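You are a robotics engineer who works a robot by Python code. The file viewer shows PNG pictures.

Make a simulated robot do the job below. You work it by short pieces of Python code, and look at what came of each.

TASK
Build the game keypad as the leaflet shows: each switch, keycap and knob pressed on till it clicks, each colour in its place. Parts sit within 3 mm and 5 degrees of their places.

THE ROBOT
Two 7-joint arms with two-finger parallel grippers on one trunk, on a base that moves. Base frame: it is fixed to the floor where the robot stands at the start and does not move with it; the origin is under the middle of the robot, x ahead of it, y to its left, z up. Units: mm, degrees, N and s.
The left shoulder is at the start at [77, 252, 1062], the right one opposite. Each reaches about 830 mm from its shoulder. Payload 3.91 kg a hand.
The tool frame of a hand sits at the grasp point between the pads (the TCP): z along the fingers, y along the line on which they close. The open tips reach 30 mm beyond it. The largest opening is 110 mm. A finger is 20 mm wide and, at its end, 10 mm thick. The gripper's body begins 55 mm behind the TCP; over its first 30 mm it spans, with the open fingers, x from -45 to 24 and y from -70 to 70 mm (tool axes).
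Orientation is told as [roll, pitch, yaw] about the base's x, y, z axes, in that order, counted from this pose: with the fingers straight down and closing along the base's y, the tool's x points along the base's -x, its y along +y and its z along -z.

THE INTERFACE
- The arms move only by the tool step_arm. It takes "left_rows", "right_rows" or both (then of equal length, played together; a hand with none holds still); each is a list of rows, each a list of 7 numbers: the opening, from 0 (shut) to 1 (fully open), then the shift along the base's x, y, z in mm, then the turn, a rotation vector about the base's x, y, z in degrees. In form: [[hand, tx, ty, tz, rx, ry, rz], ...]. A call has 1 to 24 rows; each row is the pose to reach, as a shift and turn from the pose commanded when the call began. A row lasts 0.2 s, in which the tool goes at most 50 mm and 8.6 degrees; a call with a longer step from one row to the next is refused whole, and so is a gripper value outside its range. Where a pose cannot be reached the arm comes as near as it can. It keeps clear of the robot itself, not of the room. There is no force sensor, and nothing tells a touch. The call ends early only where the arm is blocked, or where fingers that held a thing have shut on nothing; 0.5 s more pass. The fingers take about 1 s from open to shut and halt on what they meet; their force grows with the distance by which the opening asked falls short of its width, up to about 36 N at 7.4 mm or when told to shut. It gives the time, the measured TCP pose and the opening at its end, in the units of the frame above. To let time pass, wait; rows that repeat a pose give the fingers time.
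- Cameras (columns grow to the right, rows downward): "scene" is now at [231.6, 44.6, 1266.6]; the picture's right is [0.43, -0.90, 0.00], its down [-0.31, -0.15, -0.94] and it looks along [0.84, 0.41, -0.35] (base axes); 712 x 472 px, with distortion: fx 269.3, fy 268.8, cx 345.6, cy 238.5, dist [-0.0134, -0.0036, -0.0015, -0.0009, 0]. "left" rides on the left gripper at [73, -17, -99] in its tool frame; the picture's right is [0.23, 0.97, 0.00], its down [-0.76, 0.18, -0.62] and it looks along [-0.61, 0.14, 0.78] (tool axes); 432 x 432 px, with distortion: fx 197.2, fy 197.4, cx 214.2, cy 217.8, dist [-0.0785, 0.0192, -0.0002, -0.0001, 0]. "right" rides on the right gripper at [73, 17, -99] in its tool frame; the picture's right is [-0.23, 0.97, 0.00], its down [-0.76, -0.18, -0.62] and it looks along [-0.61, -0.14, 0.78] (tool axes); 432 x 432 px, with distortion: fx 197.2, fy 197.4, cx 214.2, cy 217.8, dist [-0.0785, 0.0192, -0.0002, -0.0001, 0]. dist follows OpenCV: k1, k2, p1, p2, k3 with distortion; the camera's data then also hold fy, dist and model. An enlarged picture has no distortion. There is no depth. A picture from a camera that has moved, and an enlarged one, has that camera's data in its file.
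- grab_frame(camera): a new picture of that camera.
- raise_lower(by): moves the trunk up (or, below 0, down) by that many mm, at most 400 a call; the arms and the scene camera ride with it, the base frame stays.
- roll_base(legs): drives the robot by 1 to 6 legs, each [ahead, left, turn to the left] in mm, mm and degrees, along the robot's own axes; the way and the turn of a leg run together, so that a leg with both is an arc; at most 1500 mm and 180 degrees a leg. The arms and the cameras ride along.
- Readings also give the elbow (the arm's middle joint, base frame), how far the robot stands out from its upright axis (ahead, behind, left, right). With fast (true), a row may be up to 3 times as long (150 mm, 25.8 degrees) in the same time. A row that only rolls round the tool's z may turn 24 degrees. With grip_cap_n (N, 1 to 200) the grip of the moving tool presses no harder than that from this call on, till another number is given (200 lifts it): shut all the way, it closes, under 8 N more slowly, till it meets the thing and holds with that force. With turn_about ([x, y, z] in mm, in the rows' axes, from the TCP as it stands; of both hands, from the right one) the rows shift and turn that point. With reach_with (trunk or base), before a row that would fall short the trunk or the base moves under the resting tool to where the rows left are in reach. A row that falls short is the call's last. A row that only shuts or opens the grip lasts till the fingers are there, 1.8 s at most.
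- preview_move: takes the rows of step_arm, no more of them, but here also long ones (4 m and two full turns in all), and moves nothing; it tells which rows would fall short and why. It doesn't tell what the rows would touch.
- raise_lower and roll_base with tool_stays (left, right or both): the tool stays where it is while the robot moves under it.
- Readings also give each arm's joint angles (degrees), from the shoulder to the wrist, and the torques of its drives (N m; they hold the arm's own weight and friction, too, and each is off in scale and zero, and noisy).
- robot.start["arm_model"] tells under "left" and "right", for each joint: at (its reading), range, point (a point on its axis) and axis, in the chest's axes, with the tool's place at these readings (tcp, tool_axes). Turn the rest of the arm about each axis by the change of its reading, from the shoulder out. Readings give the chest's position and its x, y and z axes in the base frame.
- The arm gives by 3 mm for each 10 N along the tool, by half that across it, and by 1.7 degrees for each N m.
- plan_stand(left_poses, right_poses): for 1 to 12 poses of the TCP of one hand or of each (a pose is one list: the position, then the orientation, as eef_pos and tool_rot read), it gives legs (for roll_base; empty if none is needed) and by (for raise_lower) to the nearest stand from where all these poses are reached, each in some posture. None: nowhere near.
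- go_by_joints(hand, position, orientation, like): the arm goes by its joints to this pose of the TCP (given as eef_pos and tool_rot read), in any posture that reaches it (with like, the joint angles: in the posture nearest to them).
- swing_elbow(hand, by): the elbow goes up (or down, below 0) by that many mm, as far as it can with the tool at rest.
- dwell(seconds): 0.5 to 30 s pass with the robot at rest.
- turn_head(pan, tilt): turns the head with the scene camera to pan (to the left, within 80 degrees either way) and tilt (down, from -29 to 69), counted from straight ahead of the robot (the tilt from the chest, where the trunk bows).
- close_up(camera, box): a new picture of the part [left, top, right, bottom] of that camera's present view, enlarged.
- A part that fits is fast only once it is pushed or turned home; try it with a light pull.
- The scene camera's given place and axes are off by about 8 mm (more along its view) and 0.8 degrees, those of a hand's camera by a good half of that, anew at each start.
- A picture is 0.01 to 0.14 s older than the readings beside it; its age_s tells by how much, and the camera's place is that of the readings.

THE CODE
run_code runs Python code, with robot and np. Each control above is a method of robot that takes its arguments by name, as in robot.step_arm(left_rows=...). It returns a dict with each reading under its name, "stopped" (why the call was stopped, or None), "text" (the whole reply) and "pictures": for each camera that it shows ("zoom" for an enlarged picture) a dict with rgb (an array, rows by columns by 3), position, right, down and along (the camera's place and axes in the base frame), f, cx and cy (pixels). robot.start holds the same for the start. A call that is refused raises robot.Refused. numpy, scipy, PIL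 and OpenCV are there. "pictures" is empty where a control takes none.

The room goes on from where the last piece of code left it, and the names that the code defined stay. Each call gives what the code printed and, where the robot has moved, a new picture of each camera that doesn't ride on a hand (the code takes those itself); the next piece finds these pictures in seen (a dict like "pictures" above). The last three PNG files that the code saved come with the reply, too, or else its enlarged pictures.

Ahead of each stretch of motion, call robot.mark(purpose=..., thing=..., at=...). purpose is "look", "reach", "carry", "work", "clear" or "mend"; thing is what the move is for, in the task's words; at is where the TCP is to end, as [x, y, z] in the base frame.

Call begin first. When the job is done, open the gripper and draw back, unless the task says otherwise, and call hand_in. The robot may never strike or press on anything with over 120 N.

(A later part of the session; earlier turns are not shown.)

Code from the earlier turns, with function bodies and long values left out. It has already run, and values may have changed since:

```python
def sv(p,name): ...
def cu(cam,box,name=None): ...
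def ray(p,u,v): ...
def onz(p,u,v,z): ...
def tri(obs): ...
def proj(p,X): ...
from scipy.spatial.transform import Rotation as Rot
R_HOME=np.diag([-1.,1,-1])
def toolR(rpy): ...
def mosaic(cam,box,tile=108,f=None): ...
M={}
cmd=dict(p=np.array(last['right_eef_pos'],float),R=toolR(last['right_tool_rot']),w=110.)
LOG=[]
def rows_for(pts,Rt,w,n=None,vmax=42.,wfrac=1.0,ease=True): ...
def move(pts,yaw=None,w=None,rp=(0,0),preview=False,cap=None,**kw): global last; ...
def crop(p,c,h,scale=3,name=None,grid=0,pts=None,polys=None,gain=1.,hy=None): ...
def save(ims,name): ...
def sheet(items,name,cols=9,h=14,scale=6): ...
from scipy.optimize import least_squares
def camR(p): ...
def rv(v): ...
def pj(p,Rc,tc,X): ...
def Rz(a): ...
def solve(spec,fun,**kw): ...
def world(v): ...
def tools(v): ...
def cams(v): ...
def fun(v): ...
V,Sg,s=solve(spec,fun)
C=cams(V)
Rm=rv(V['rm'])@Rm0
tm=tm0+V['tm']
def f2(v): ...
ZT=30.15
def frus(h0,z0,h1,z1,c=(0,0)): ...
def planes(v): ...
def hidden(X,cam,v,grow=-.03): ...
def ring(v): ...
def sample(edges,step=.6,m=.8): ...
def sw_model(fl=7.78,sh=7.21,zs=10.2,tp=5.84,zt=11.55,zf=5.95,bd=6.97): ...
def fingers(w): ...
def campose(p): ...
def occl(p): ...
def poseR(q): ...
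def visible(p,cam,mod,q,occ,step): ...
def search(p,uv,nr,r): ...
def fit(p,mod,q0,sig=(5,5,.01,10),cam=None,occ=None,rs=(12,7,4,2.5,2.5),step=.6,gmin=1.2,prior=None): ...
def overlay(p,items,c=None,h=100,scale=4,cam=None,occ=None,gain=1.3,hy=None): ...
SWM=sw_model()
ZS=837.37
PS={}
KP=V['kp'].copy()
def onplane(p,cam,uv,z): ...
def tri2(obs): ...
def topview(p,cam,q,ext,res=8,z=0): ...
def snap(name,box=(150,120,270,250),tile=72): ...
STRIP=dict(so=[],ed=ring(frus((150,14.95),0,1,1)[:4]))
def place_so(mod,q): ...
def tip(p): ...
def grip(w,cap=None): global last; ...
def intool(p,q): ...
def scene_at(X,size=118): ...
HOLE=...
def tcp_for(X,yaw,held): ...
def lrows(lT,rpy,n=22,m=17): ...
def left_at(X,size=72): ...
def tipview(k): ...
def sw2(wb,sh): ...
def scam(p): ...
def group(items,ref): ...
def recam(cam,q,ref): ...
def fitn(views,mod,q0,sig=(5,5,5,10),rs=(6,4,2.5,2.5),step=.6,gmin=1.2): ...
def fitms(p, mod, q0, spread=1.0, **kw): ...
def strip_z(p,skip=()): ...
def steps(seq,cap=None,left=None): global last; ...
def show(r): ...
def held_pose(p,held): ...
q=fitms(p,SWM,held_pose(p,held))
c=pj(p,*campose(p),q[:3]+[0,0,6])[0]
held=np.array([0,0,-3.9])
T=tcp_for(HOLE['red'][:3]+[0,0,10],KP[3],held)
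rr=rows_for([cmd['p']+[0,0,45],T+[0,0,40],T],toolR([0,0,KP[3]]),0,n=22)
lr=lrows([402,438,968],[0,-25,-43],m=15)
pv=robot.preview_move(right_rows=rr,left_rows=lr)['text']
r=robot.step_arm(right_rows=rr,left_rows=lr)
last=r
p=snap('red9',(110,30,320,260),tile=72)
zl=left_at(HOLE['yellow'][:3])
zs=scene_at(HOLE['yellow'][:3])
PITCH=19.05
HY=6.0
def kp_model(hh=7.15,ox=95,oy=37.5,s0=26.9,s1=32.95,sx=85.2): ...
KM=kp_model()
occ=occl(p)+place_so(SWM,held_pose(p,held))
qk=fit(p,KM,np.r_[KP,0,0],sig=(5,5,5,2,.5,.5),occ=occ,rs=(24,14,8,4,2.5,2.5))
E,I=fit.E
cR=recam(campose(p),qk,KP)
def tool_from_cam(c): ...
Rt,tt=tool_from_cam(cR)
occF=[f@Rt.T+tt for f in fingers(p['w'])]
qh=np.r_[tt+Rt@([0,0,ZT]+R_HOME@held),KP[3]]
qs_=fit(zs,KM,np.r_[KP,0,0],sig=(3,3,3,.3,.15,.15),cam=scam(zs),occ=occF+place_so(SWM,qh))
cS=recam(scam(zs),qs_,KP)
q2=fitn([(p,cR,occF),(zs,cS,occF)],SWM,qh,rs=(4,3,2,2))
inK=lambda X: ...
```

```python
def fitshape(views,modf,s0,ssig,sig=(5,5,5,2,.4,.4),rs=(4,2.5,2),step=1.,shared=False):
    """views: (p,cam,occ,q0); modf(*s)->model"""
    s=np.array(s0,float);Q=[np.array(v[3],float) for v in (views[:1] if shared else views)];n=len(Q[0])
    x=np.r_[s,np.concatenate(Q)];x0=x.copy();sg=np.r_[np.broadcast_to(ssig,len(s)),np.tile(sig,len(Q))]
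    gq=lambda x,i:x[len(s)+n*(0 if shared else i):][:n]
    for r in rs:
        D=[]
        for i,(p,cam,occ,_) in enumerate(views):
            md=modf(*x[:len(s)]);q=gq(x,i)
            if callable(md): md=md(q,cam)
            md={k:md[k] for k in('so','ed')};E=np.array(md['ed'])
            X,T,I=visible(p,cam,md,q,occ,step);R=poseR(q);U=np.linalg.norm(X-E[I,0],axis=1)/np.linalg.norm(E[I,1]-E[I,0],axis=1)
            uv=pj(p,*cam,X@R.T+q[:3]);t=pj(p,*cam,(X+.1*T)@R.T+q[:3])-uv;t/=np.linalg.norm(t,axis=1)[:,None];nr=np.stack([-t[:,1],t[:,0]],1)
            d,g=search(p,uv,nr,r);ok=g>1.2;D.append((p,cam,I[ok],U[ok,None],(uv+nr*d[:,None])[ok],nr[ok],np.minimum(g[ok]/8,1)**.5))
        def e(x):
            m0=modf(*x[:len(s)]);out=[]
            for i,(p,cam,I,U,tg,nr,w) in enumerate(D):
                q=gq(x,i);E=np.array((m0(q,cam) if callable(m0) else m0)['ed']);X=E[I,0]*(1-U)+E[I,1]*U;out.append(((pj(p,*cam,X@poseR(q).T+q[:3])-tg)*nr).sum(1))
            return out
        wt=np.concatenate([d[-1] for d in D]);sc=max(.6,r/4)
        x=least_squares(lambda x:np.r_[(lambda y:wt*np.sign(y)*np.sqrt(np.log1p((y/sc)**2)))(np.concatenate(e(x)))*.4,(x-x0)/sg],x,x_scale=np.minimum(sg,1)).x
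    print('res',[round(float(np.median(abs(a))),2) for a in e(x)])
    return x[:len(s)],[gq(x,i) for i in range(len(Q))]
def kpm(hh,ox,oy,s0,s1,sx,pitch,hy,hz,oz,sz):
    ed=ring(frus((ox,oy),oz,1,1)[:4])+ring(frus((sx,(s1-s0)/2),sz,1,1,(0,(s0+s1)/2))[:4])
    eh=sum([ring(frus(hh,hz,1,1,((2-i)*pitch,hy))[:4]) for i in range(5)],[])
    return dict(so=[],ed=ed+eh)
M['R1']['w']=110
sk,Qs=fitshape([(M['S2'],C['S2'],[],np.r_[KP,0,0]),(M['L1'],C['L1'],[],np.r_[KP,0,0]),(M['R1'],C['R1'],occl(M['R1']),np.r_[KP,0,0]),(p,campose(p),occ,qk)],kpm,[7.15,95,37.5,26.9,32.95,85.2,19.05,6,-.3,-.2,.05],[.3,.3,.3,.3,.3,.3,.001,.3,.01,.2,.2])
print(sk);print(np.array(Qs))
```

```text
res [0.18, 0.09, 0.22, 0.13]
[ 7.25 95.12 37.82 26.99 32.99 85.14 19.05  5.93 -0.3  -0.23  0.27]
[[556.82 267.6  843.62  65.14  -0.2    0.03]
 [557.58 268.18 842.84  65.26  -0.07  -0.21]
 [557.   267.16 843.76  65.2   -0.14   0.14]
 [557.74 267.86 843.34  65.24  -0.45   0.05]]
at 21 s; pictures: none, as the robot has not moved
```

```python
KM=kpm(*sk);Xa,Ta,Ia=sample(KM['ed'][:8],2.);Xb,Tb,Ib=sample(KM['ed'][8:],1.);KM['XT']=(np.vstack([Xa,Xb]),np.vstack([Ta,Tb]),np.r_[Ia,Ib+8])
HY=5.93;KP=np.array([557.4,267.8,843.3,65.22])
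ORDER=['red','yellow','blue','green','purple']
def kw(x,y,z): return np.r_[KP[:3]+Rz(KP[3])@[x,y,z],KP[3]]
HOLE={n:kw((2-i)*PITCH,HY,0) for i,n in enumerate(ORDER)}
placed={}   # name -> (model, pose)
KPnow=np.r_[KP,-.3,0]
def so_of(mod,q,cam): return place_so(mod(q,cam) if callable(mod) else mod,q)
def look_kp(name,mod=None,held=None,box=(110,50,320,250),guess=None,pic='a.png',tilt=False,use_left=False):
    global KPnow,VW
    p=snap(name,box);cam=campose(p)
    oc=sum([so_of(m,q,cam) for m,q in placed.values()],[])
    o2=[] if mod is None else so_of(mod,held_pose(p,held) if guess is None else guess,cam)
    best=None
    for dz in (0,-1.5,1.5):
        q=fit(p,KM,KPnow+[0,0,dz,0,0,0],sig=(5,5,5,2,.3,.3),occ=occl(p)+oc+o2,rs=(20,12,7,4,2.5,2),prior=np.r_[KPnow[:4],-.3,0]);sc=np.exp(-.5*(fit.E[0]/.6)**2).sum()
        if best is None or sc>best[0]: best=(sc,q,fit.info)
    qk=best[1];cR=recam(cam,qk,KP);Rt,tt=tool_from_cam(cR);occF=[f@Rt.T+tt for f in fingers(p['w'])]
    tp=tt+Rt@[0,0,ZT];e=Rot.from_matrix(Rt@R_HOME).as_euler('xyz',degrees=True)
    print('keypad',qk,best[2],'| tips in keypad',inK(tp),'rpy',e-[0,0,KP[3]])
    zs=scene_at(kw(np.clip(inK(tp)[0]*.6,-30,30),5,0)[:3]);qs_=fit(zs,KM,np.r_[KPnow[:4],0,0],sig=(3,3,3,.3,.2,.2),cam=scam(zs),occ=occF+oc+o2,rs=(14,8,4,2.5,2));cS=recam(scam(zs),qs_,KP);i1=fit.info
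    zl=left_at(kw(np.clip(inK(tp)[0],-40,40),5,5)[:3]);cl=(rv(V['rl'])@camR(zl),zl['position']+V['tl'])
    VW=dict(p=p,cR=cR,zs=zs,cS=cS,zl=zl,occ=occF+oc,tip=tp,Rt=Rt,e=e,qk=qk)
    items=[(KM,KP)];q2=None;c=tp
    if mod is not None:
        qh=np.r_[tp+Rt@R_HOME@held[:3],e[2]] if guess is None else np.array(guess,float)
        q2=fitn([(p,cR,occF+oc),(zs,cS,occF+oc)],mod,np.r_[qh[:4],0,0] if tilt else qh,sig=(3,3,3,5,5,5) if tilt else (3,3,3,5),rs=(4,3,2,2))
        print('part: expected',inK(qh),'seen',inK(q2),'yaw',round(q2[3]-KP[3],2),q2[4:],fit.info,'scene',i1,'in hand',R_HOME@Rt.T@(q2[:3]-tp));items=[(mod,q2)]
    if pic:
        X=(q2[:3]+[0,0,6]) if q2 is not None else tp
        save([overlay(p,items,c=pj(p,*cR,X)[0],cam=cR,occ=occF+oc,h=150,scale=2,gain=1.7),overlay(zs,items,c=pj(zs,*cS,X)[0],cam=cS,occ=occF+oc,h=75,scale=4,gain=1.7),crop(zl,pj(zl,*cl,X)[0],75,4,gain=1.7)[::-1,::-1]],pic)
    return q2
q=look_kp('red9',SWM,held,pic=None)
d=HOLE['red'][:3]+[0,0,1.2]-q[:3];print(d)
move([cmd['p']+d*[1,1,.5],cmd['p']+d],n=4)
q=look_kp('red10',SWM,held)
```

```text
keypad [557.73 267.85 843.4   65.24  -0.44   0.06] (431, 0.18) | tips in keypad [38.76  6.16 13.76] rpy [ 0.03 -0.13 -0.04]
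part: expected [38.77  6.16  9.86] seen [38.68  6.33  9.89] yaw 0.08 [] (295, 0.42) scene (565, 0.18) in hand [-0.09  0.16 -3.87]
[ 0.12 -0.69 -8.69]
t 21.8 pos [566.7, 303.7, 879.0] rot [-0.1, 0.3, 65.2] w 14.6 | cmd [568.27 304.49 877.67] tq [19.4, -0.18, 6.17, 1.31] chest 1072.7
keypad [557.24 266.71 844.49  65.21  -0.48  -0.04] (409, 0.19) | tips in keypad [37.35  6.85  4.66] rpy [ 0.13 -0.12 -0.01]
part: expected [37.36  6.86  0.76] seen [37.11  7.05  1.02] yaw 0.03 [] (295, 0.58) scene (535, 0.21) in hand [-0.25  0.19 -3.64]
at 22 s; pictures: scene, a.png
```

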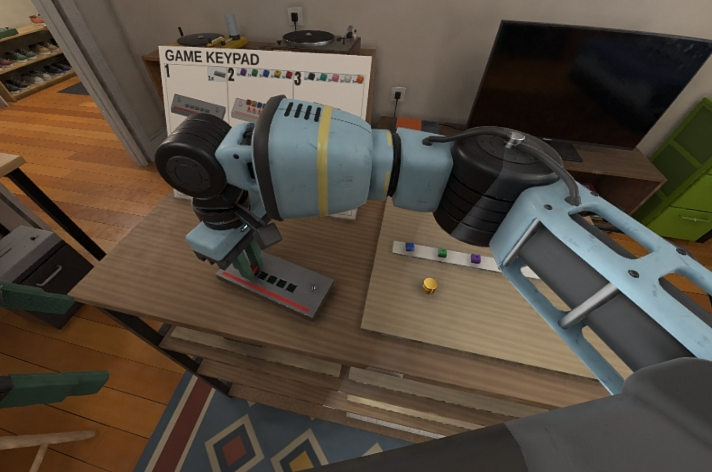

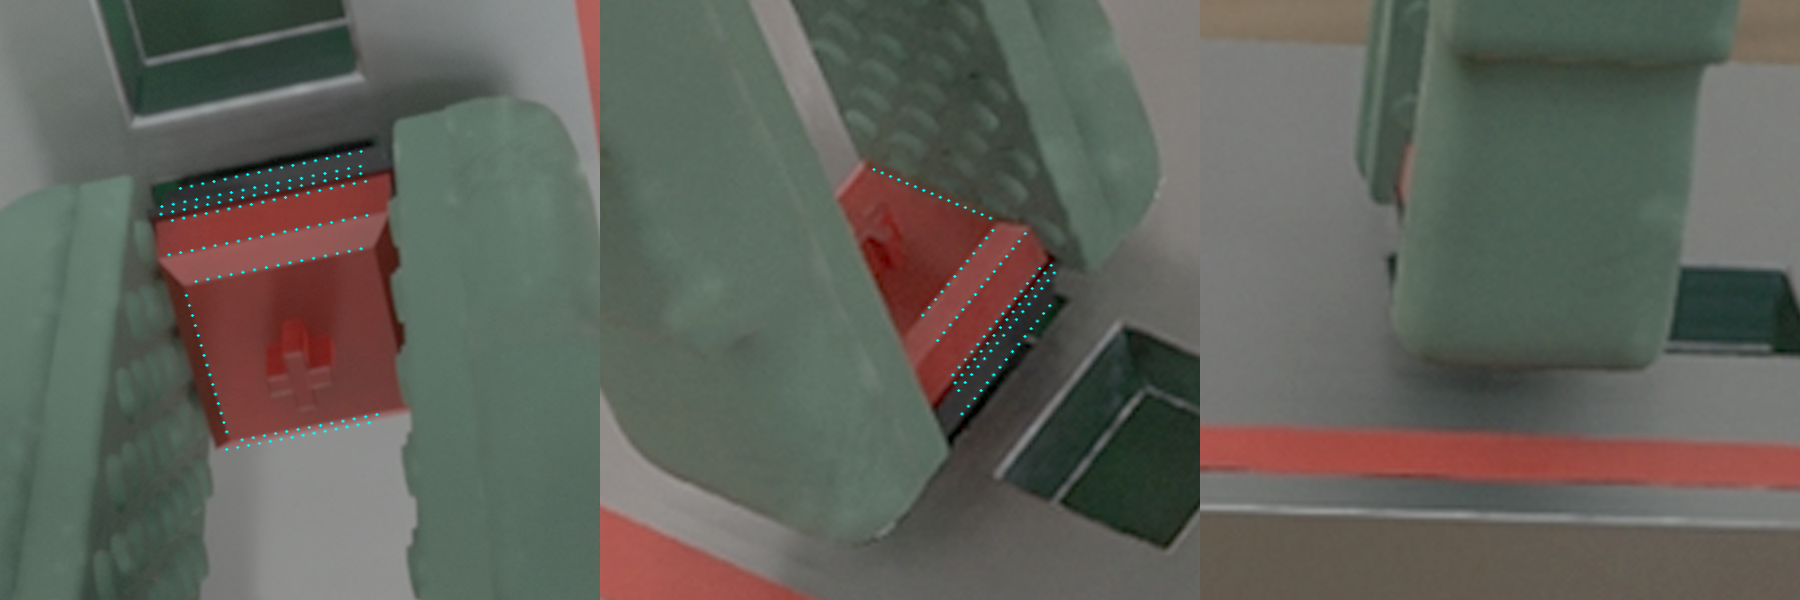

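```python
d=HOLE['red'][:3]-kw(37.2,6.93,0)[:3];d[2]=-4.1;c0=cmd['p'].copy()
steps([(c0+d*[1,1,.1],0),(c0+d*[1,1,.35],0),(c0+d*[1,1,.7],0),(c0+d,0)])
q=look_kp('red11',SWM,held)
for c,r in LOG: print(r['t'],r['robot x, y, heading'],r['chest position'],np.array(r['right_eef_pos'])-c['p'])
```

```text
t 23.0 pos [568.3, 304.9, 874.7] rot [-0.1, 0.4, 65.2] w 14.6 | cmd [569.55 304.88 873.57] tq [18.86, -0.9, 5.97, 0.65] chest 1072.7
keypad [557.47 267.4  843.8   65.24  -0.52  -0.01] (407, 0.21) | tips in keypad [38.37  5.82  1.09] rpy [ 0.12 -0.06 -0.04]
part: expected [38.37  5.83 -2.81] seen [38.18  5.98 -2.67] yaw 0.17 [] (295, 0.45) scene (530, 0.2) in hand [-0.19  0.15 -3.76]
6.0 [86.6, 129.0, 9.9] [146.6, 140.4, 1071.7] [-1.1 -0.3 -0.7]
8.7 [86.6, 129.0, 9.9] [146.6, 140.3, 1071.7] [ 0.8  1.3 -0.6]
9.7 [86.6, 129.0, 9.9] [146.9, 140.5, 1070.8] [ 1.83  1.01 -1.2 ]
10.6 [86.6, 129.0, 9.9] [146.8, 140.5, 1070.8] [ 1.93  0.91 -1.3 ]
14.2 [86.6, 129.0, 9.9] [147.0, 140.8, 1072.9] [-1.6  0.   1. ]
15.3 [86.6, 129.0, 9.9] [147.0, 140.9, 1072.9] [-0.97  0.49  0.8 ]
16.0 [86.6, 129.0, 9.9] [147.0, 140.8, 1072.9] [-0.87  0.19  1.6 ]
21.8 [86.6, 129.0, 9.9] [147.1, 140.8, 1072.7] [-1.57 -0.79  1.33]
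23.0 [86.6, 129.0, 9.9] [146.9, 140.7, 1072.7] [-1.25  0.02  1.13]
at 23 s; pictures: scene, a.png
```

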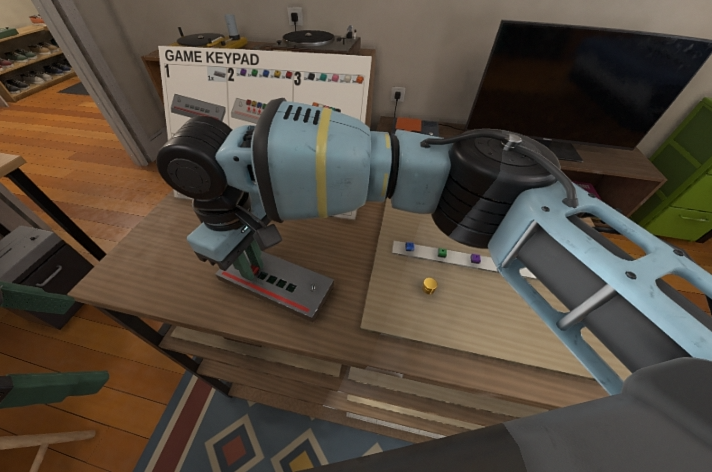

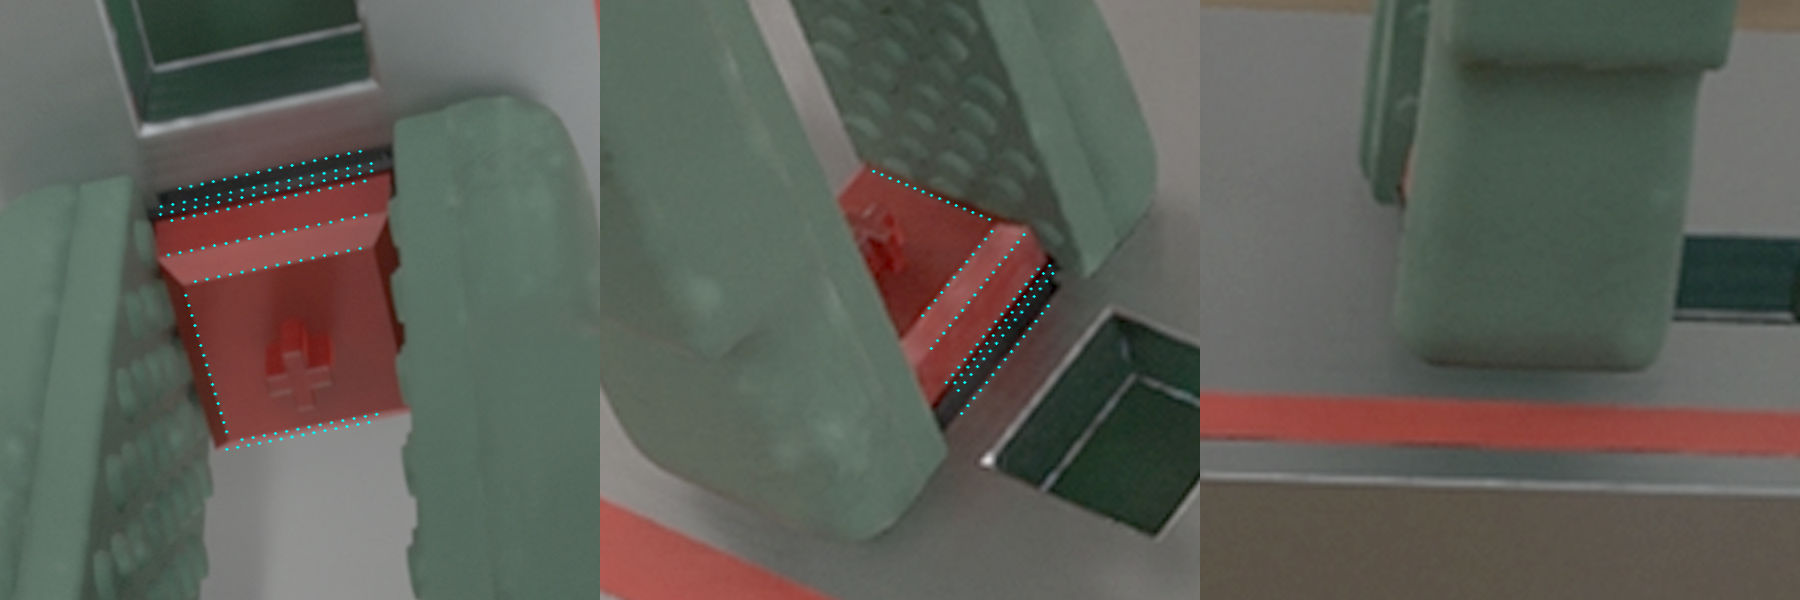

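```python
off=cmd['p']-VW['tip']   # command = tip + off
def at(x,y,z): return kw(x,y,z)[:3]+off
hx=2*PITCH
robot.mark(purpose='work',thing='red switch',at=list(map(float,kw(hx,HY,6.5+ZT)[:3])))
steps([(cmd['p'],19),(at(hx,HY,6),19),(at(hx,HY,11.5),19),(at(hx,HY,11.5),6.5)])
def sw_in(z):  # switch in a hole: leave out the hidden lower edge
    m=sw_model();m['ed']=m['ed'][:20]+m['ed'][24:];return m
SWI=sw_in(0)
q=look_kp('red12',SWI,guess=kw(hx,HY,-3.5))
```

```text
t 25.7 pos [569.3, 305.3, 885.1] rot [-0.1, 0.3, 65.2] w 9.3 | cmd [569.34 304.69 883.98] tq [19.57, -0.6, 6.17, 1.05] chest 1072.7
keypad [558.01 267.26 843.87  65.25  -0.45  -0.04] (440, 0.18) | tips in keypad [39.04  5.58 11.37] rpy [ 0.12 -0.09 -0.05]
part: expected [38.1   5.93 -3.5 ] seen [37.81  5.9  -3.21] yaw -2.82 [] (257, 0.74) scene (555, 0.2) in hand [ -1.25   0.29 -14.58]
at 26 s; pictures: scene, a.png
```

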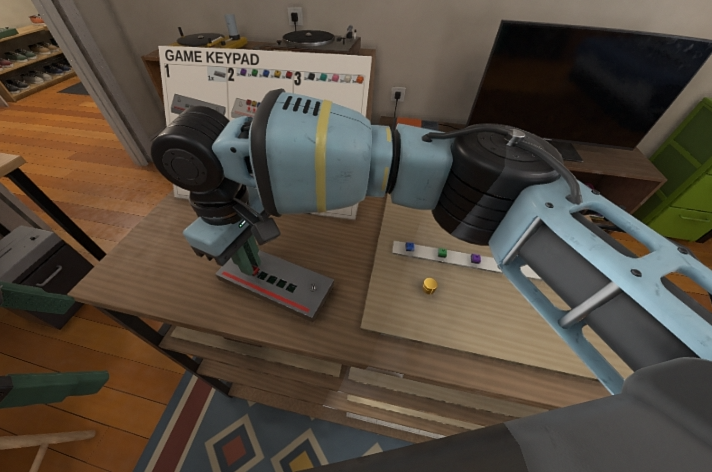

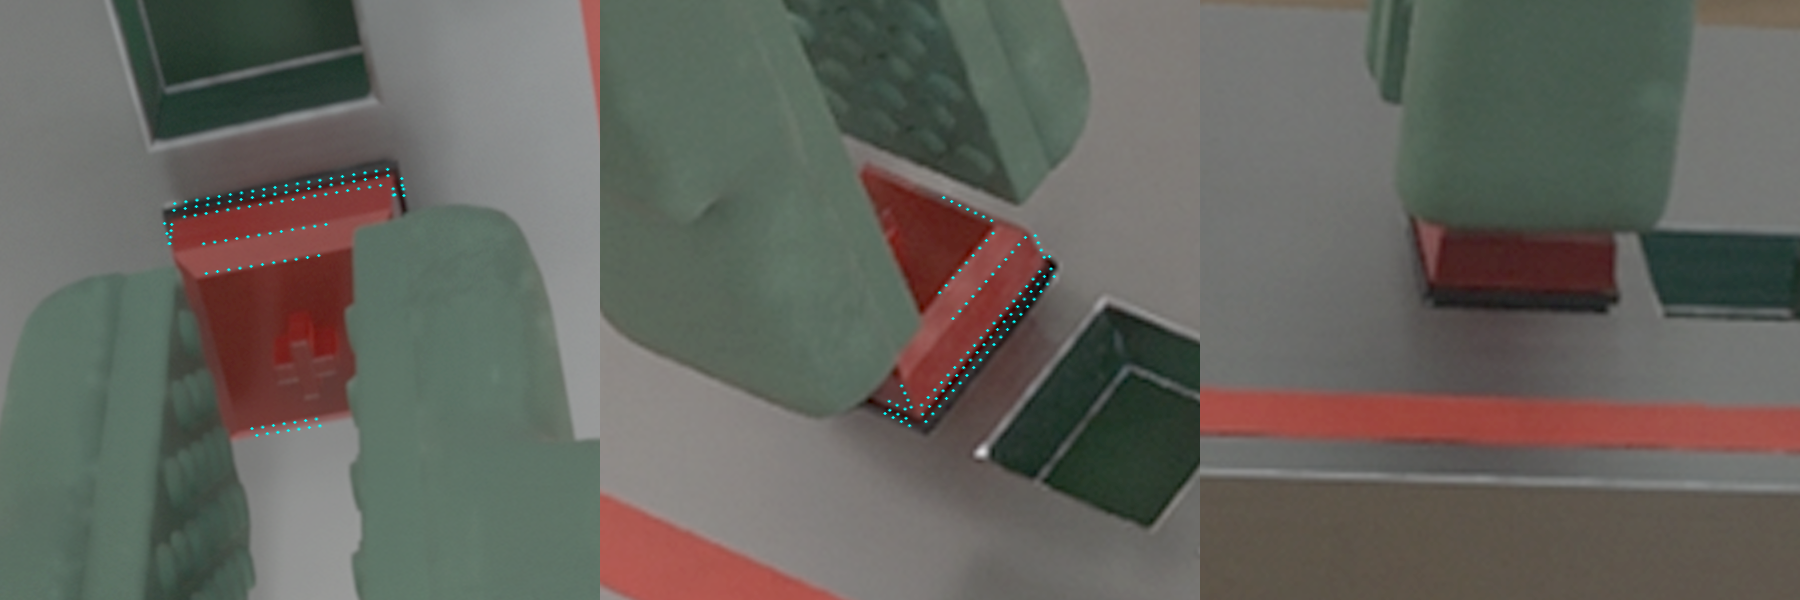

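```python
def regL():
    global QL
    zl=VW['zl'];cl=(rv(V['rl'])@camR(zl),zl['position']+V['tl']);best=None
    for dx in(-2,0,2):
      for dz in(-2,0,2):
        q=fit(zl,KM,np.r_[kw(dx,0,dz),0,0]+QL,sig=(4,4,4,.4,.3,.3),cam=cl,occ=VW['occ'],rs=(8,4,2.5,2),prior=np.r_[KP,0,0]+QL);sc=np.exp(-.5*(fit.E[0]/.5)**2).sum()
        if best is None or sc>best[0]: best=(sc,q,fit.info)
    VW['cL']=recam(cl,best[1],KP);return best
QL=np.zeros(6)
def score(p,cam,occ,mod,q):
    md=mod(q,cam) if callable(mod) else mod
    X,T,I=visible(p,cam,md,q,occ,.6)
    if len(X)<5: return 0
    R=poseR(q);uv=pj(p,*cam,X@R.T+q[:3]);t=pj(p,*cam,(X+.1*T)@R.T+q[:3])-uv;t/=np.linalg.norm(t,axis=1)[:,None]
    d,g=search(p,uv,np.stack([-t[:,1],t[:,0]],1),3);return float(np.mean(np.minimum(g/8,1)*np.exp(-.5*(d/.8)**2)))
def seat(mod,x,y,z0,z1,yaw=0):
    regL();zz=np.arange(z0,z1,.1);out=[]
    S=np.array([[score(VW[a],VW[b],VW['occ'],mod,kw(x,y,z)+[0,0,0,yaw]) for z in zz] for a,b in(('p','cR'),('zs','cS'),('zl','cL'))])
    print('seat z by hand/scene/left cam',[(round(float(zz[s.argmax()]),2),round(float(s.max()),2)) for s in S],'all',round(float(zz[S.sum(0).argmax()]),2));return zz[S.sum(0).argmax()]
b=regL();print(b);QL=b[1]-np.r_[KP,0,0]
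seat(SWI,hx,HY,-6,-2)
off=cmd['p']-VW['tip']
steps([(at(hx,HY,9.2),6.5),(at(hx,HY,9.2),0),(at(hx,HY,7),0),(at(hx,HY,4.5),0),(at(hx,HY,2),0)],cap=4)
look_kp('red13');seat(SWI,hx,HY,-6,-2)
```

```text
(np.float64(171.68958228977417), array([556.53, 266.45, 845.91,  65.2 ,   0.06,   0.1 ]), (257, 0.35))
seat z by hand/scene/left cam [(-4.0, 0.5), (-3.7, 0.6), (-3.7, 0.65)] all -3.9
t 26.9 pos [568.1, 304.6, 880.3] rot [-0.2, -0.3, 65.2] w 3.5 | cmd [568.63 303.99 874.61] tq [13.91, -0.92, 2.4, 2.12] chest 1072.9
keypad [557.69 267.3  843.15  65.22  -0.3    0.04] (444, 0.16) | tips in keypad [38.35  6.06  7.2 ] rpy [-0.11 -0.59 -0.02]
seat z by hand/scene/left cam [(-5.0, 0.83), (-3.3, 0.78), (-4.8, 0.83)] all -4.9
at 27 s; pictures: scene, a.png
```

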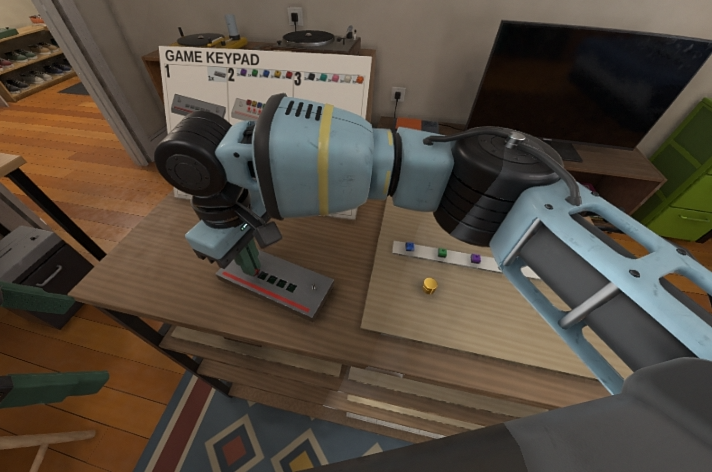

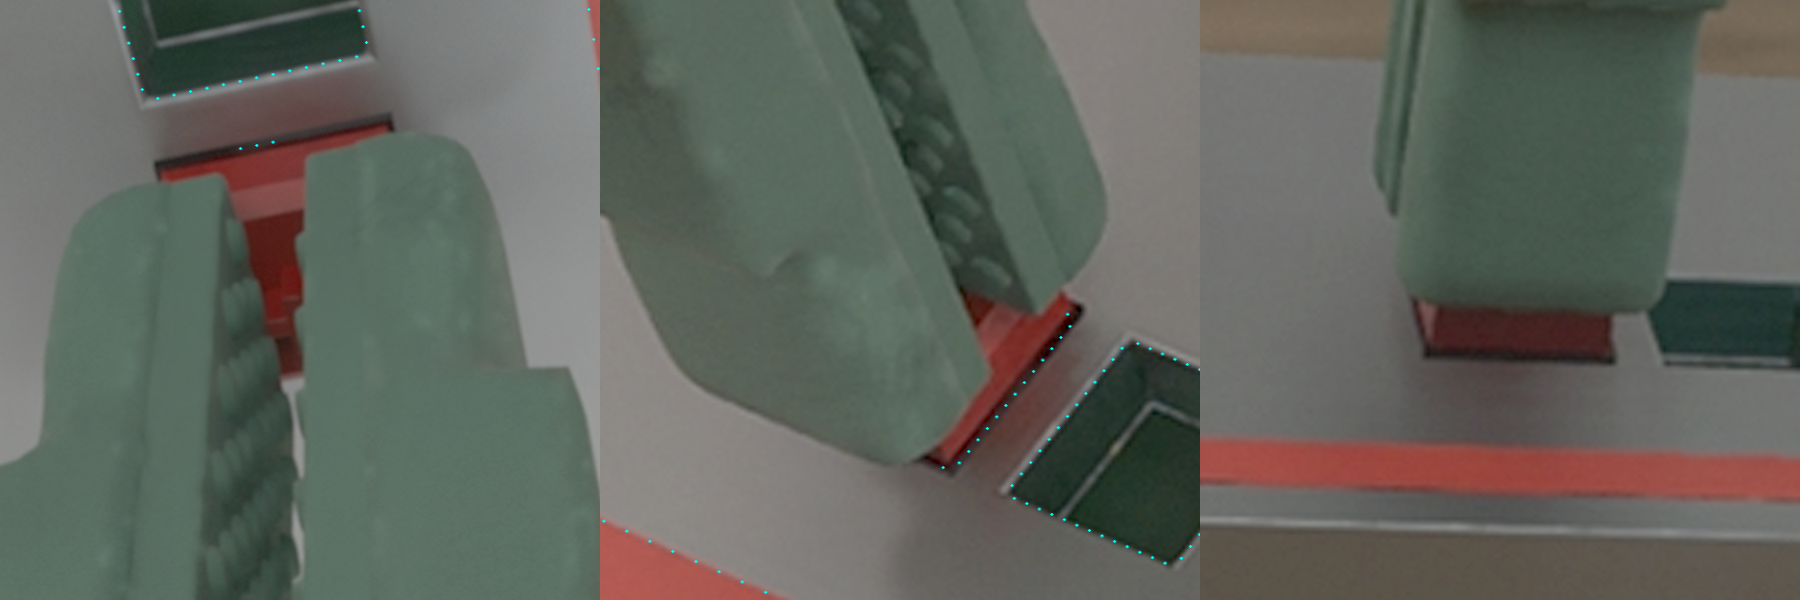

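```python
steps([(at(hx,HY,6),0),(at(hx,HY,9.2),0)],cap=3)
look_kp('red14');seat(SWI,hx,HY,-6,-2)
```

```text
t 27.9 pos [566.8, 305.1, 882.5] rot [-0.1, 0.2, 65.3] w 4.0 | cmd [568.63 303.99 881.81] tq [20.2, 0.34, 6.49, 0.68] chest 1069.7
keypad [556.39 268.13 844.15  65.17  -0.43   0.05] (446, 0.17) | tips in keypad [37.76  6.01  8.49] rpy [ 0.04 -0.21  0.13]
seat z by hand/scene/left cam [(-5.0, 0.81), (-5.1, 0.74), (-4.9, 0.86)] all -4.9
at 28 s; pictures: scene, a.png
```

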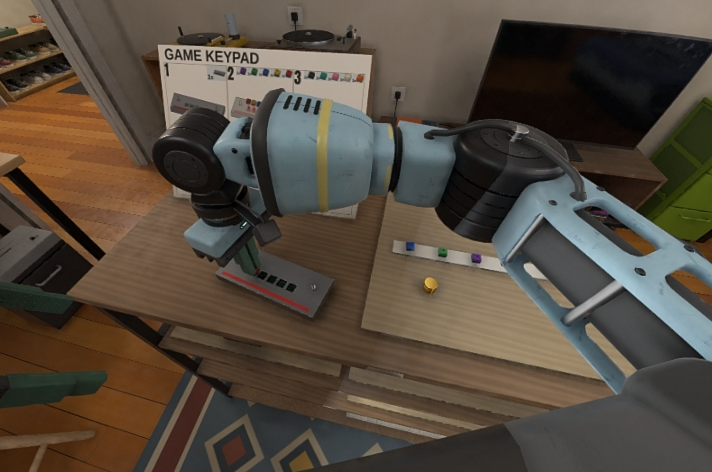

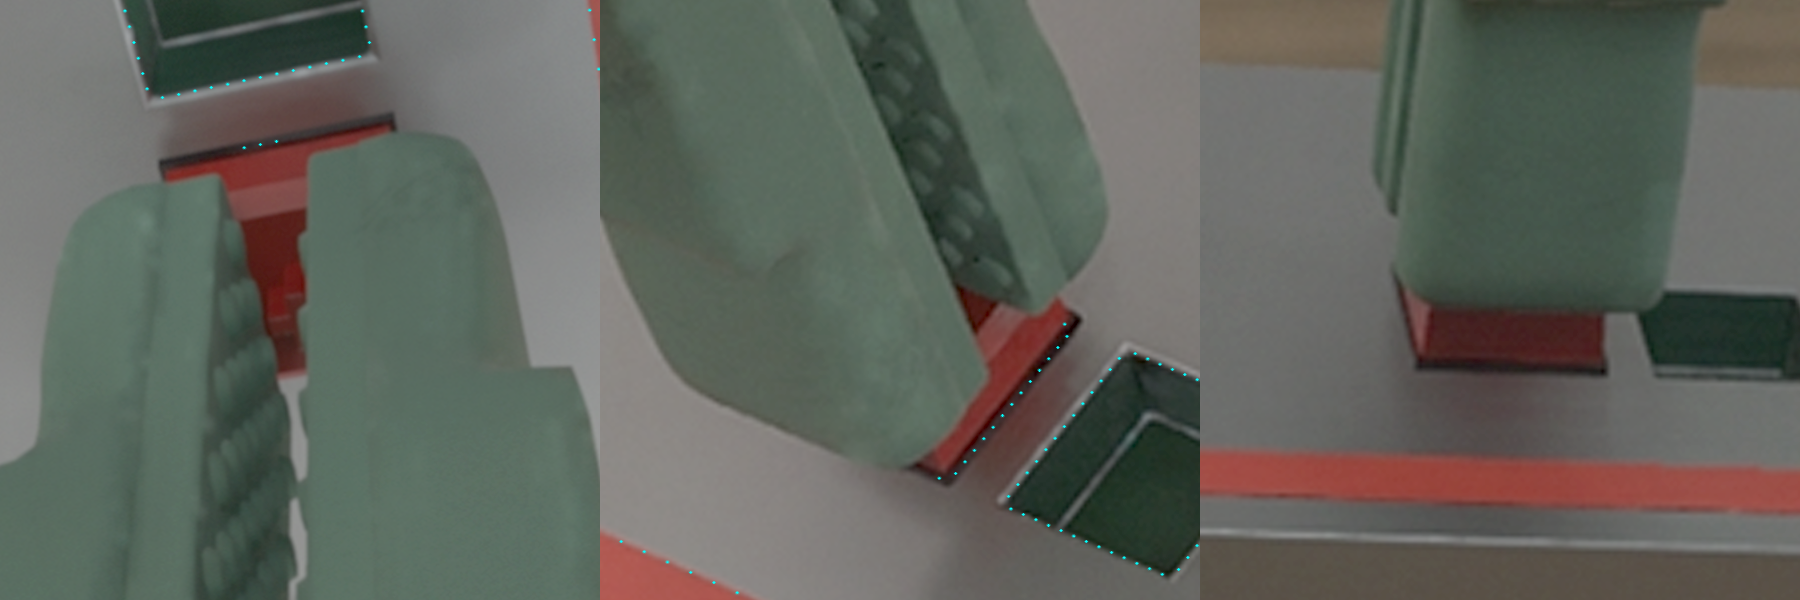

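```python
placed['red']=(SWI,kw(hx,HY,-5))
gone={'red'}
OFFS=np.array([1.0,-0.3,30.0])
def travel(T,yaw,w,up0=45,up1=40,**kw_):
    zt=max(cmd['p'][2]+up0,T[2]+up1)
    return move([np.r_[cmd['p'][:2],zt],np.r_[T[:2],zt],T],yaw=yaw,w=w,wfrac=.01,**kw_)
def reach_switch(n):
    global q,p
    T=np.r_[PS[n][:2],ZS+4.2]+OFFS
    robot.mark(purpose='reach',thing=n+' switch',at=list(map(float,T)))
    travel(T,PS[n][3],27,cap=15)
    p=snap(n+'1');qs=strip_z(p,gone);print('strip',qs,fit.info)
    q=fitms(p,SWM,np.r_[PS[n][:2],qs[2],PS[n][3]]);print(q,fit.info,intool(p,q))
    save([overlay(p,[(SWM,q),(STRIP,qs)],h=200,scale=2)],'a.png')
reach_switch('yellow')
```

```text
t 32.8 pos [568.2, -208.3, 872.8] rot [0.0, -0.2, 90.2] w 26.8 | cmd [ 568.65 -208.82  871.57] tq [9.78, 1.39, 6.12, 1.25] chest 1074.7
strip [595.25 -90.27 837.49  76.61] (138, 0.1)
[ 567.94 -207.74  837.49   90.69] (336, 0.6) [ 0.44  0.26 -5.16  0.    0.2   0.49]
at 33 s; pictures: scene, a.png
```

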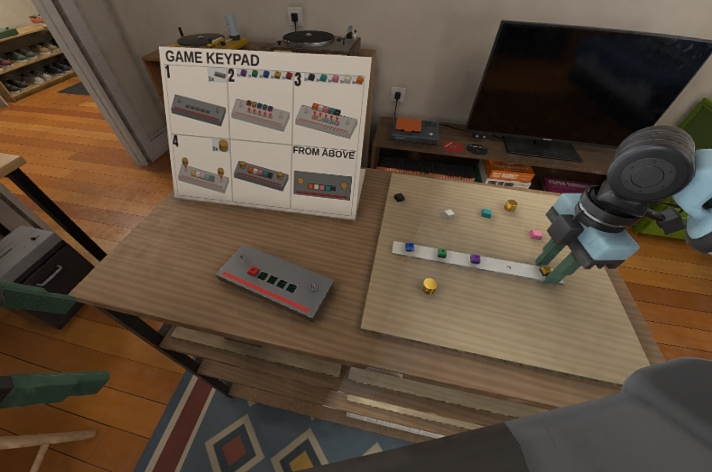

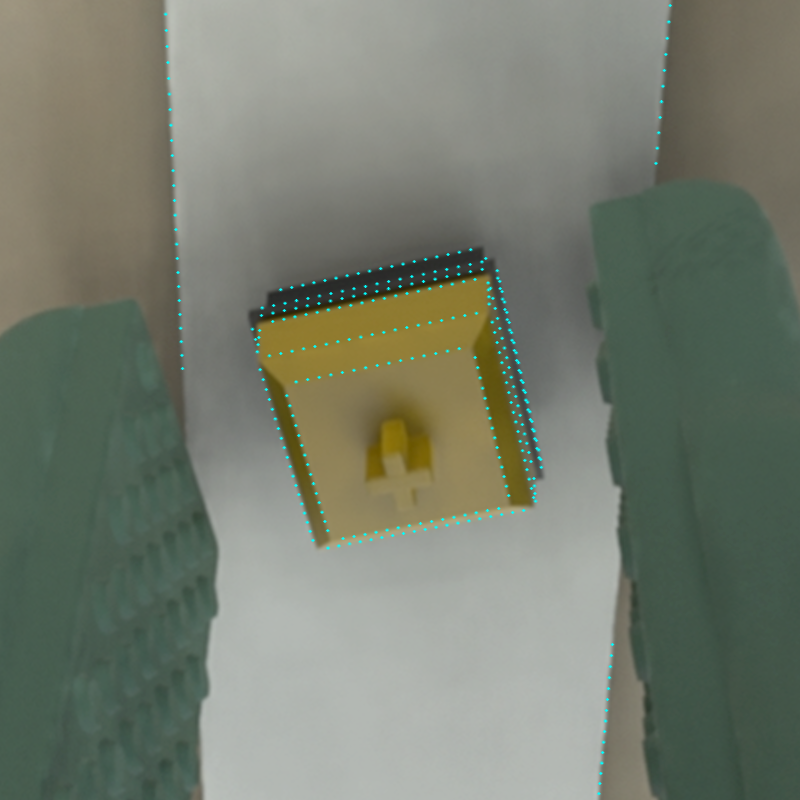

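```python
def close_switch(n):
    global p,q,held
    h=intool(p,q);P1=cmd['p']+Rz(p['rpy'][2])@[h[0],h[1],h[2]+3.7]
    steps([(P1,22),(P1,0)],cap=15)
    p=snap(n+'2');qs=strip_z(p,gone);print('strip',qs,fit.info)
    best=None
    for dx in(-1.2,-.6,0,.6,1.2):
        g=held_pose(p,np.array([dx,0,0]));g[2]=qs[2]
        qq=fit(p,SWM,g,sig=(.5,.5,.01,1),rs=(4,3,2,2));sc=np.exp(-.5*(fit.E[0]/.8)**2).sum()
        if abs(intool(p,qq)[1])<.5 and (best is None or sc>best[0]): best=(sc,qq,fit.info)
    q=best[1];held=intool(p,q)[:3];print(q,best[2],intool(p,q))
    save([overlay(p,[(SWM,q),(STRIP,qs)],h=130,scale=2.5)],'a.png')
    return 14.2<p['w']<15.2 and -4.6<held[2]<-2.5
def carry_switch(n):
    global q
    T=HOLE[n][:3]+[0,0,3.5]-Rz(KP[3])@held+OFFK
    robot.mark(purpose='carry',thing=n+' switch',at=list(map(float,T-[0,0,6])))
    travel(T,KP[3],0,up0=50,up1=42);gone.add(n)
    q=look_kp(n+'3',SWM,held,pic='b.png');print('target',inK(HOLE[n]))
OFFK=np.array([0.6,-0.4,29.4])
if close_switch('yellow'): carry_switch('yellow')
```

```text
t 33.9 pos [566.9, -206.7, 871.0] rot [0.1, -0.2, 90.5] w 15.1 | cmd [ 568.39 -208.37  870.11] tq [9.73, 1.89, 6.31, 1.27] chest 1074.7
strip [594.31 -91.33 837.37  76.55] (72, 0.06)
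[ 566.9  -207.4   837.37   90.55] (183, 0.51) [-0.81 -0.05 -3.48 -0.1   0.2   0.05]
t 38.6 pos [559.5, 288.4, 880.6] rot [-0.1, 0.2, 65.5] w 15.1 | cmd [560.9  287.94 879.68] tq [19.24, -0.28, 6.42, 1.19] chest 1074.8
keypad [556.6  267.32 843.1   65.2   -0.32   0.17] (357, 0.16) | tips in keypad [20.2   6.16  7.47] rpy [-0.12 -0.16  0.3 ]
part: expected [19.4   6.1   3.99] seen [19.31  6.18  4.29] yaw 0.36 [] (313, 0.61) scene (470, 0.18) in hand [-0.9   0.03 -3.18]
target [19.05  5.93  0.  ]
at 39 s; pictures: scene, a.png, b.png
```

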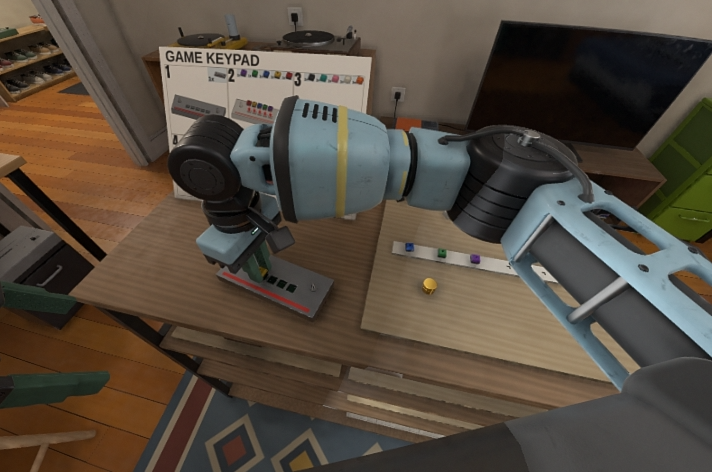

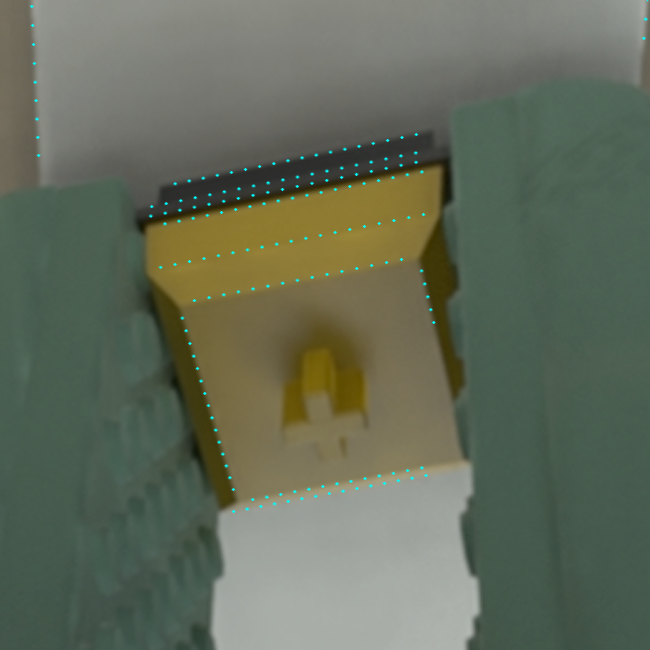

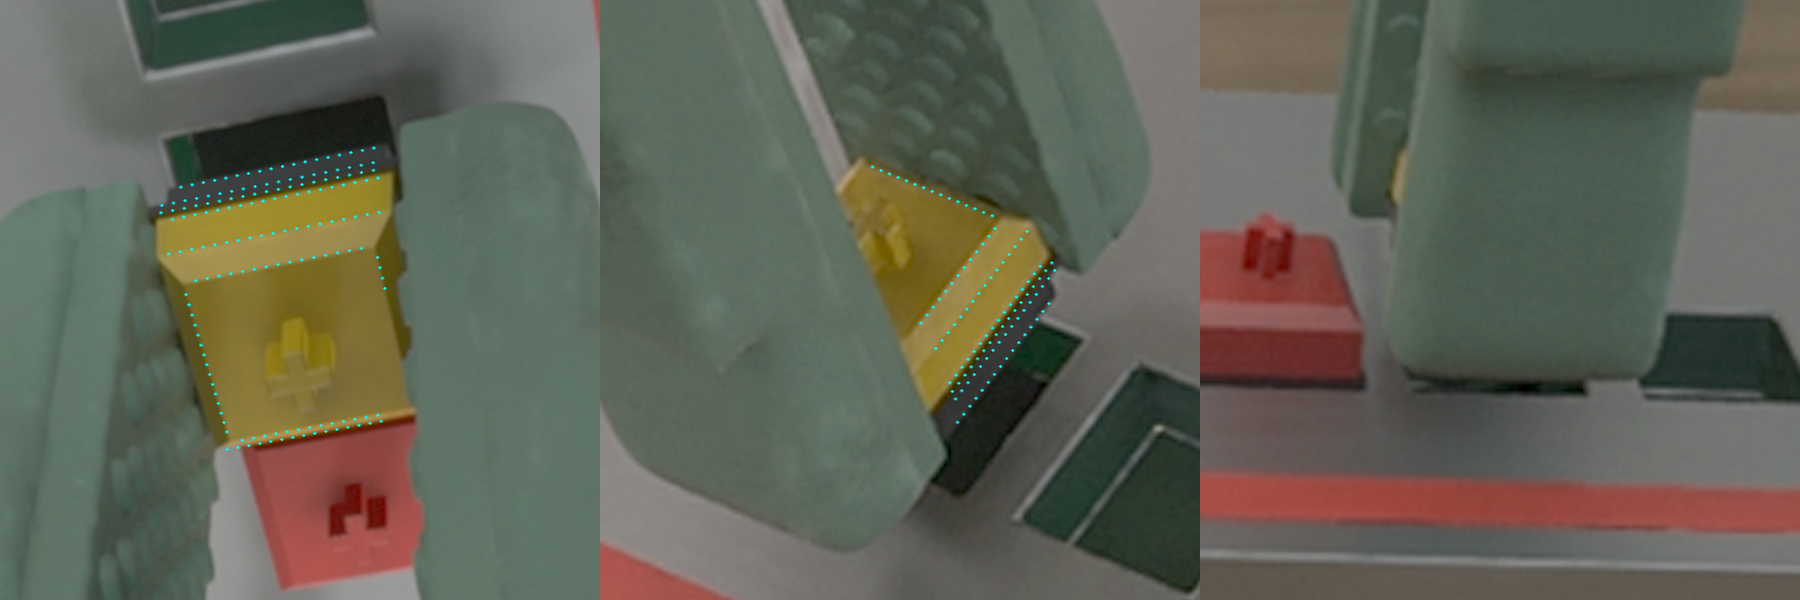

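```python
def insert_switch(n):
    global q
    d=HOLE[n][:3]-q[:3];d[2]=1.0-inK(VW['tip'])[2];c0=cmd['p'].copy();y=KP[3]
    steps([(c0+d*[.8,.8,.2],0),(c0+d*[1,1,.5],0),(c0+d*[1,1,.8],0),(c0+d,0)])
    q=look_kp(n+'4',SWI,held,pic='a.png');e=inK(q)-inK(HOLE[n]);print('err',e)
    return abs(e[0])<.6 and abs(e[1])<.6 and e[2]<-1.6
def press_switch(n,depth=1.5):
    global off
    hx=inK(HOLE[n])[0];off=cmd['p']-VW['tip'];x=hx-.3
    robot.mark(purpose='work',thing=n+' switch',at=list(map(float,kw(hx,HY,7+ZT)[:3])))
    steps([(cmd['p'],20),(at(x,HY,6),20),(at(x,HY,10.5),20)],cap=15)
    steps([(at(x,HY,10.5),0),(at(x,HY,8),0),(at(x,HY,5),0),(at(x,HY,depth),0)],cap=4)
    look_kp(n+'5',pic='b.png');z=seat(SWI,hx,HY,-6,-2)
    if z>-4.7: return False
    steps([(at(x,HY,6),0),(at(x,HY,9.5),0)],cap=3)
    look_kp(n+'6',pic='c.png');z=seat(SWI,hx,HY,-6,-2)
    if z<-4.7: placed[n]=(SWI,kw(hx,HY,-5))
    return z<-4.7
if insert_switch('yellow'): print(press_switch('yellow'))
```

```text
t 39.9 pos [559.2, 289.0, 874.7] rot [-0.1, 0.3, 65.5] w 15.1 | cmd [561.02 287.6  873.21] tq [18.8, -1.36, 6.38, 0.96] chest 1074.8
keypad [556.55 268.21 843.69  65.21  -0.47   0.21] (346, 0.18) | tips in keypad [19.82  6.25  1.03] rpy [-0.1  -0.21  0.29]
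part: expected [19.02  6.19 -2.45] seen [19.03  6.25 -2.26] yaw 0.46 [] (276, 0.58) scene (455, 0.2) in hand [-0.81  0.01 -3.29]
err [-0.02  0.32 -2.26]
t 41.1 pos [558.9, 287.5, 883.7] rot [-0.2, 0.1, 65.0] w 19.8 | cmd [560.86 286.49 882.67] tq [19.68, -1.26, 6.49, 0.84] chest 1074.8
t 43.2 pos [559.8, 286.5, 880.3] rot [-0.3, -0.3, 64.9] w 4.3 | cmd [560.86 286.49 873.67] tq [13.55, 0.0, 2.18, 1.37] chest 1074.9
keypad [557.61 267.   843.16  65.12  -0.3    0.07] (404, 0.15) | tips in keypad [18.73  6.05  7.1 ] rpy [-0.23 -0.6  -0.22]
seat z by hand/scene/left cam [(-5.0, 0.58), (-4.9, 0.84), (-4.9, 0.82)] all -4.9
t 45.0 pos [559.7, 286.1, 885.8] rot [-0.2, 0.0, 65.0] w 0.0 | cmd [560.86 286.49 881.67] tq [18.39, -1.5, 6.01, 0.81] chest 1075.0
Traceback (most recent call last):
  File "code45", line 19, in <module>
    if insert_switch('yellow'): print(press_switch('yellow'))
                                      ~~~~~~~~~~~~^^^^^^^^^^
  File "code45", line 15, in press_switch
    steps([(at(x,HY,6),0),(at(x,HY,9.5),0)],cap=3)
    ~~~~~^^^^^^^^^^^^^^^^^^^^^^^^^^^^^^^^^^^^^^^^^
  File "code33", line 9, in steps
    r=robot.step_arm(right_rows=rows,**k);cmd.update(p=np.array(seq[-1][0],float),w=seq[-1][1],R=R);last=r;LOG.append((dict(cmd),{k:v for k,v in r.items() if k!='pictures'}));show(r);return r
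                                                                                                                                                                               ~~~~^^^
  File "code33", line 13, in show
    cmd.update(p=np.array(r['right_eef_pos']),R=toolR(r['right_tool_rot']));raise RuntimeError(r['text'])
                                                                            ^^^^^^^^^^^^^^^^^^^^^^^^^^^^^
RuntimeError: t: 45.0
left_eef_pos: [401.3, 438.5, 969.6]
left_tool_rot: [0.0, -24.9, -43.3]
left_width: 109.9
left_joint angles: [127.9, 80.2, -77.0, 143.8, -79.2, 75.7, -167.9]
left_joint torques: [7.05, 0.11, 6.06, -0.51, 0.03, -0.32, -0.04]
left_elbow: [147.7, 722.9, 1079.6]
right_eef_pos: [559.7, 286.1, 885.8]
right_tool_rot: [-0.2, 0.0, 65.0]
right_width: 0.0
right_joint angles: [121.9, 0.4, -87.7, 80.8, 89.1, -92.3, 25.3]
right_joint torques: [18.39, -1.5, 6.01, 0.81, 0.07, -0.09, 0.0]
right_elbow: [531.0, -19.6, 1065.4]
right joints allow a turn about the tool's z of: [150.0, -190.0]
trunk travel left (down, up): [-326.0, 188.0]
robot x, y, heading: [86.6, 129.0, 9.9]
stands out: [551.0, 311.0, 641.0, 308.0]
chest position: [145.7, 139.7, 1075.0]
chest axes: [[0.8339, 0.1459, -0.5323], [-0.1723, 0.985, 0.0001], [0.5243, 0.0916, 0.8466]]
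head pan, tilt: [-10.1, 48.0]
stopped in row 2 (right hand): the held thing left the tool; the commanded pose is now the measured one
at 45 s; pictures: scene, a.png, b.png
```

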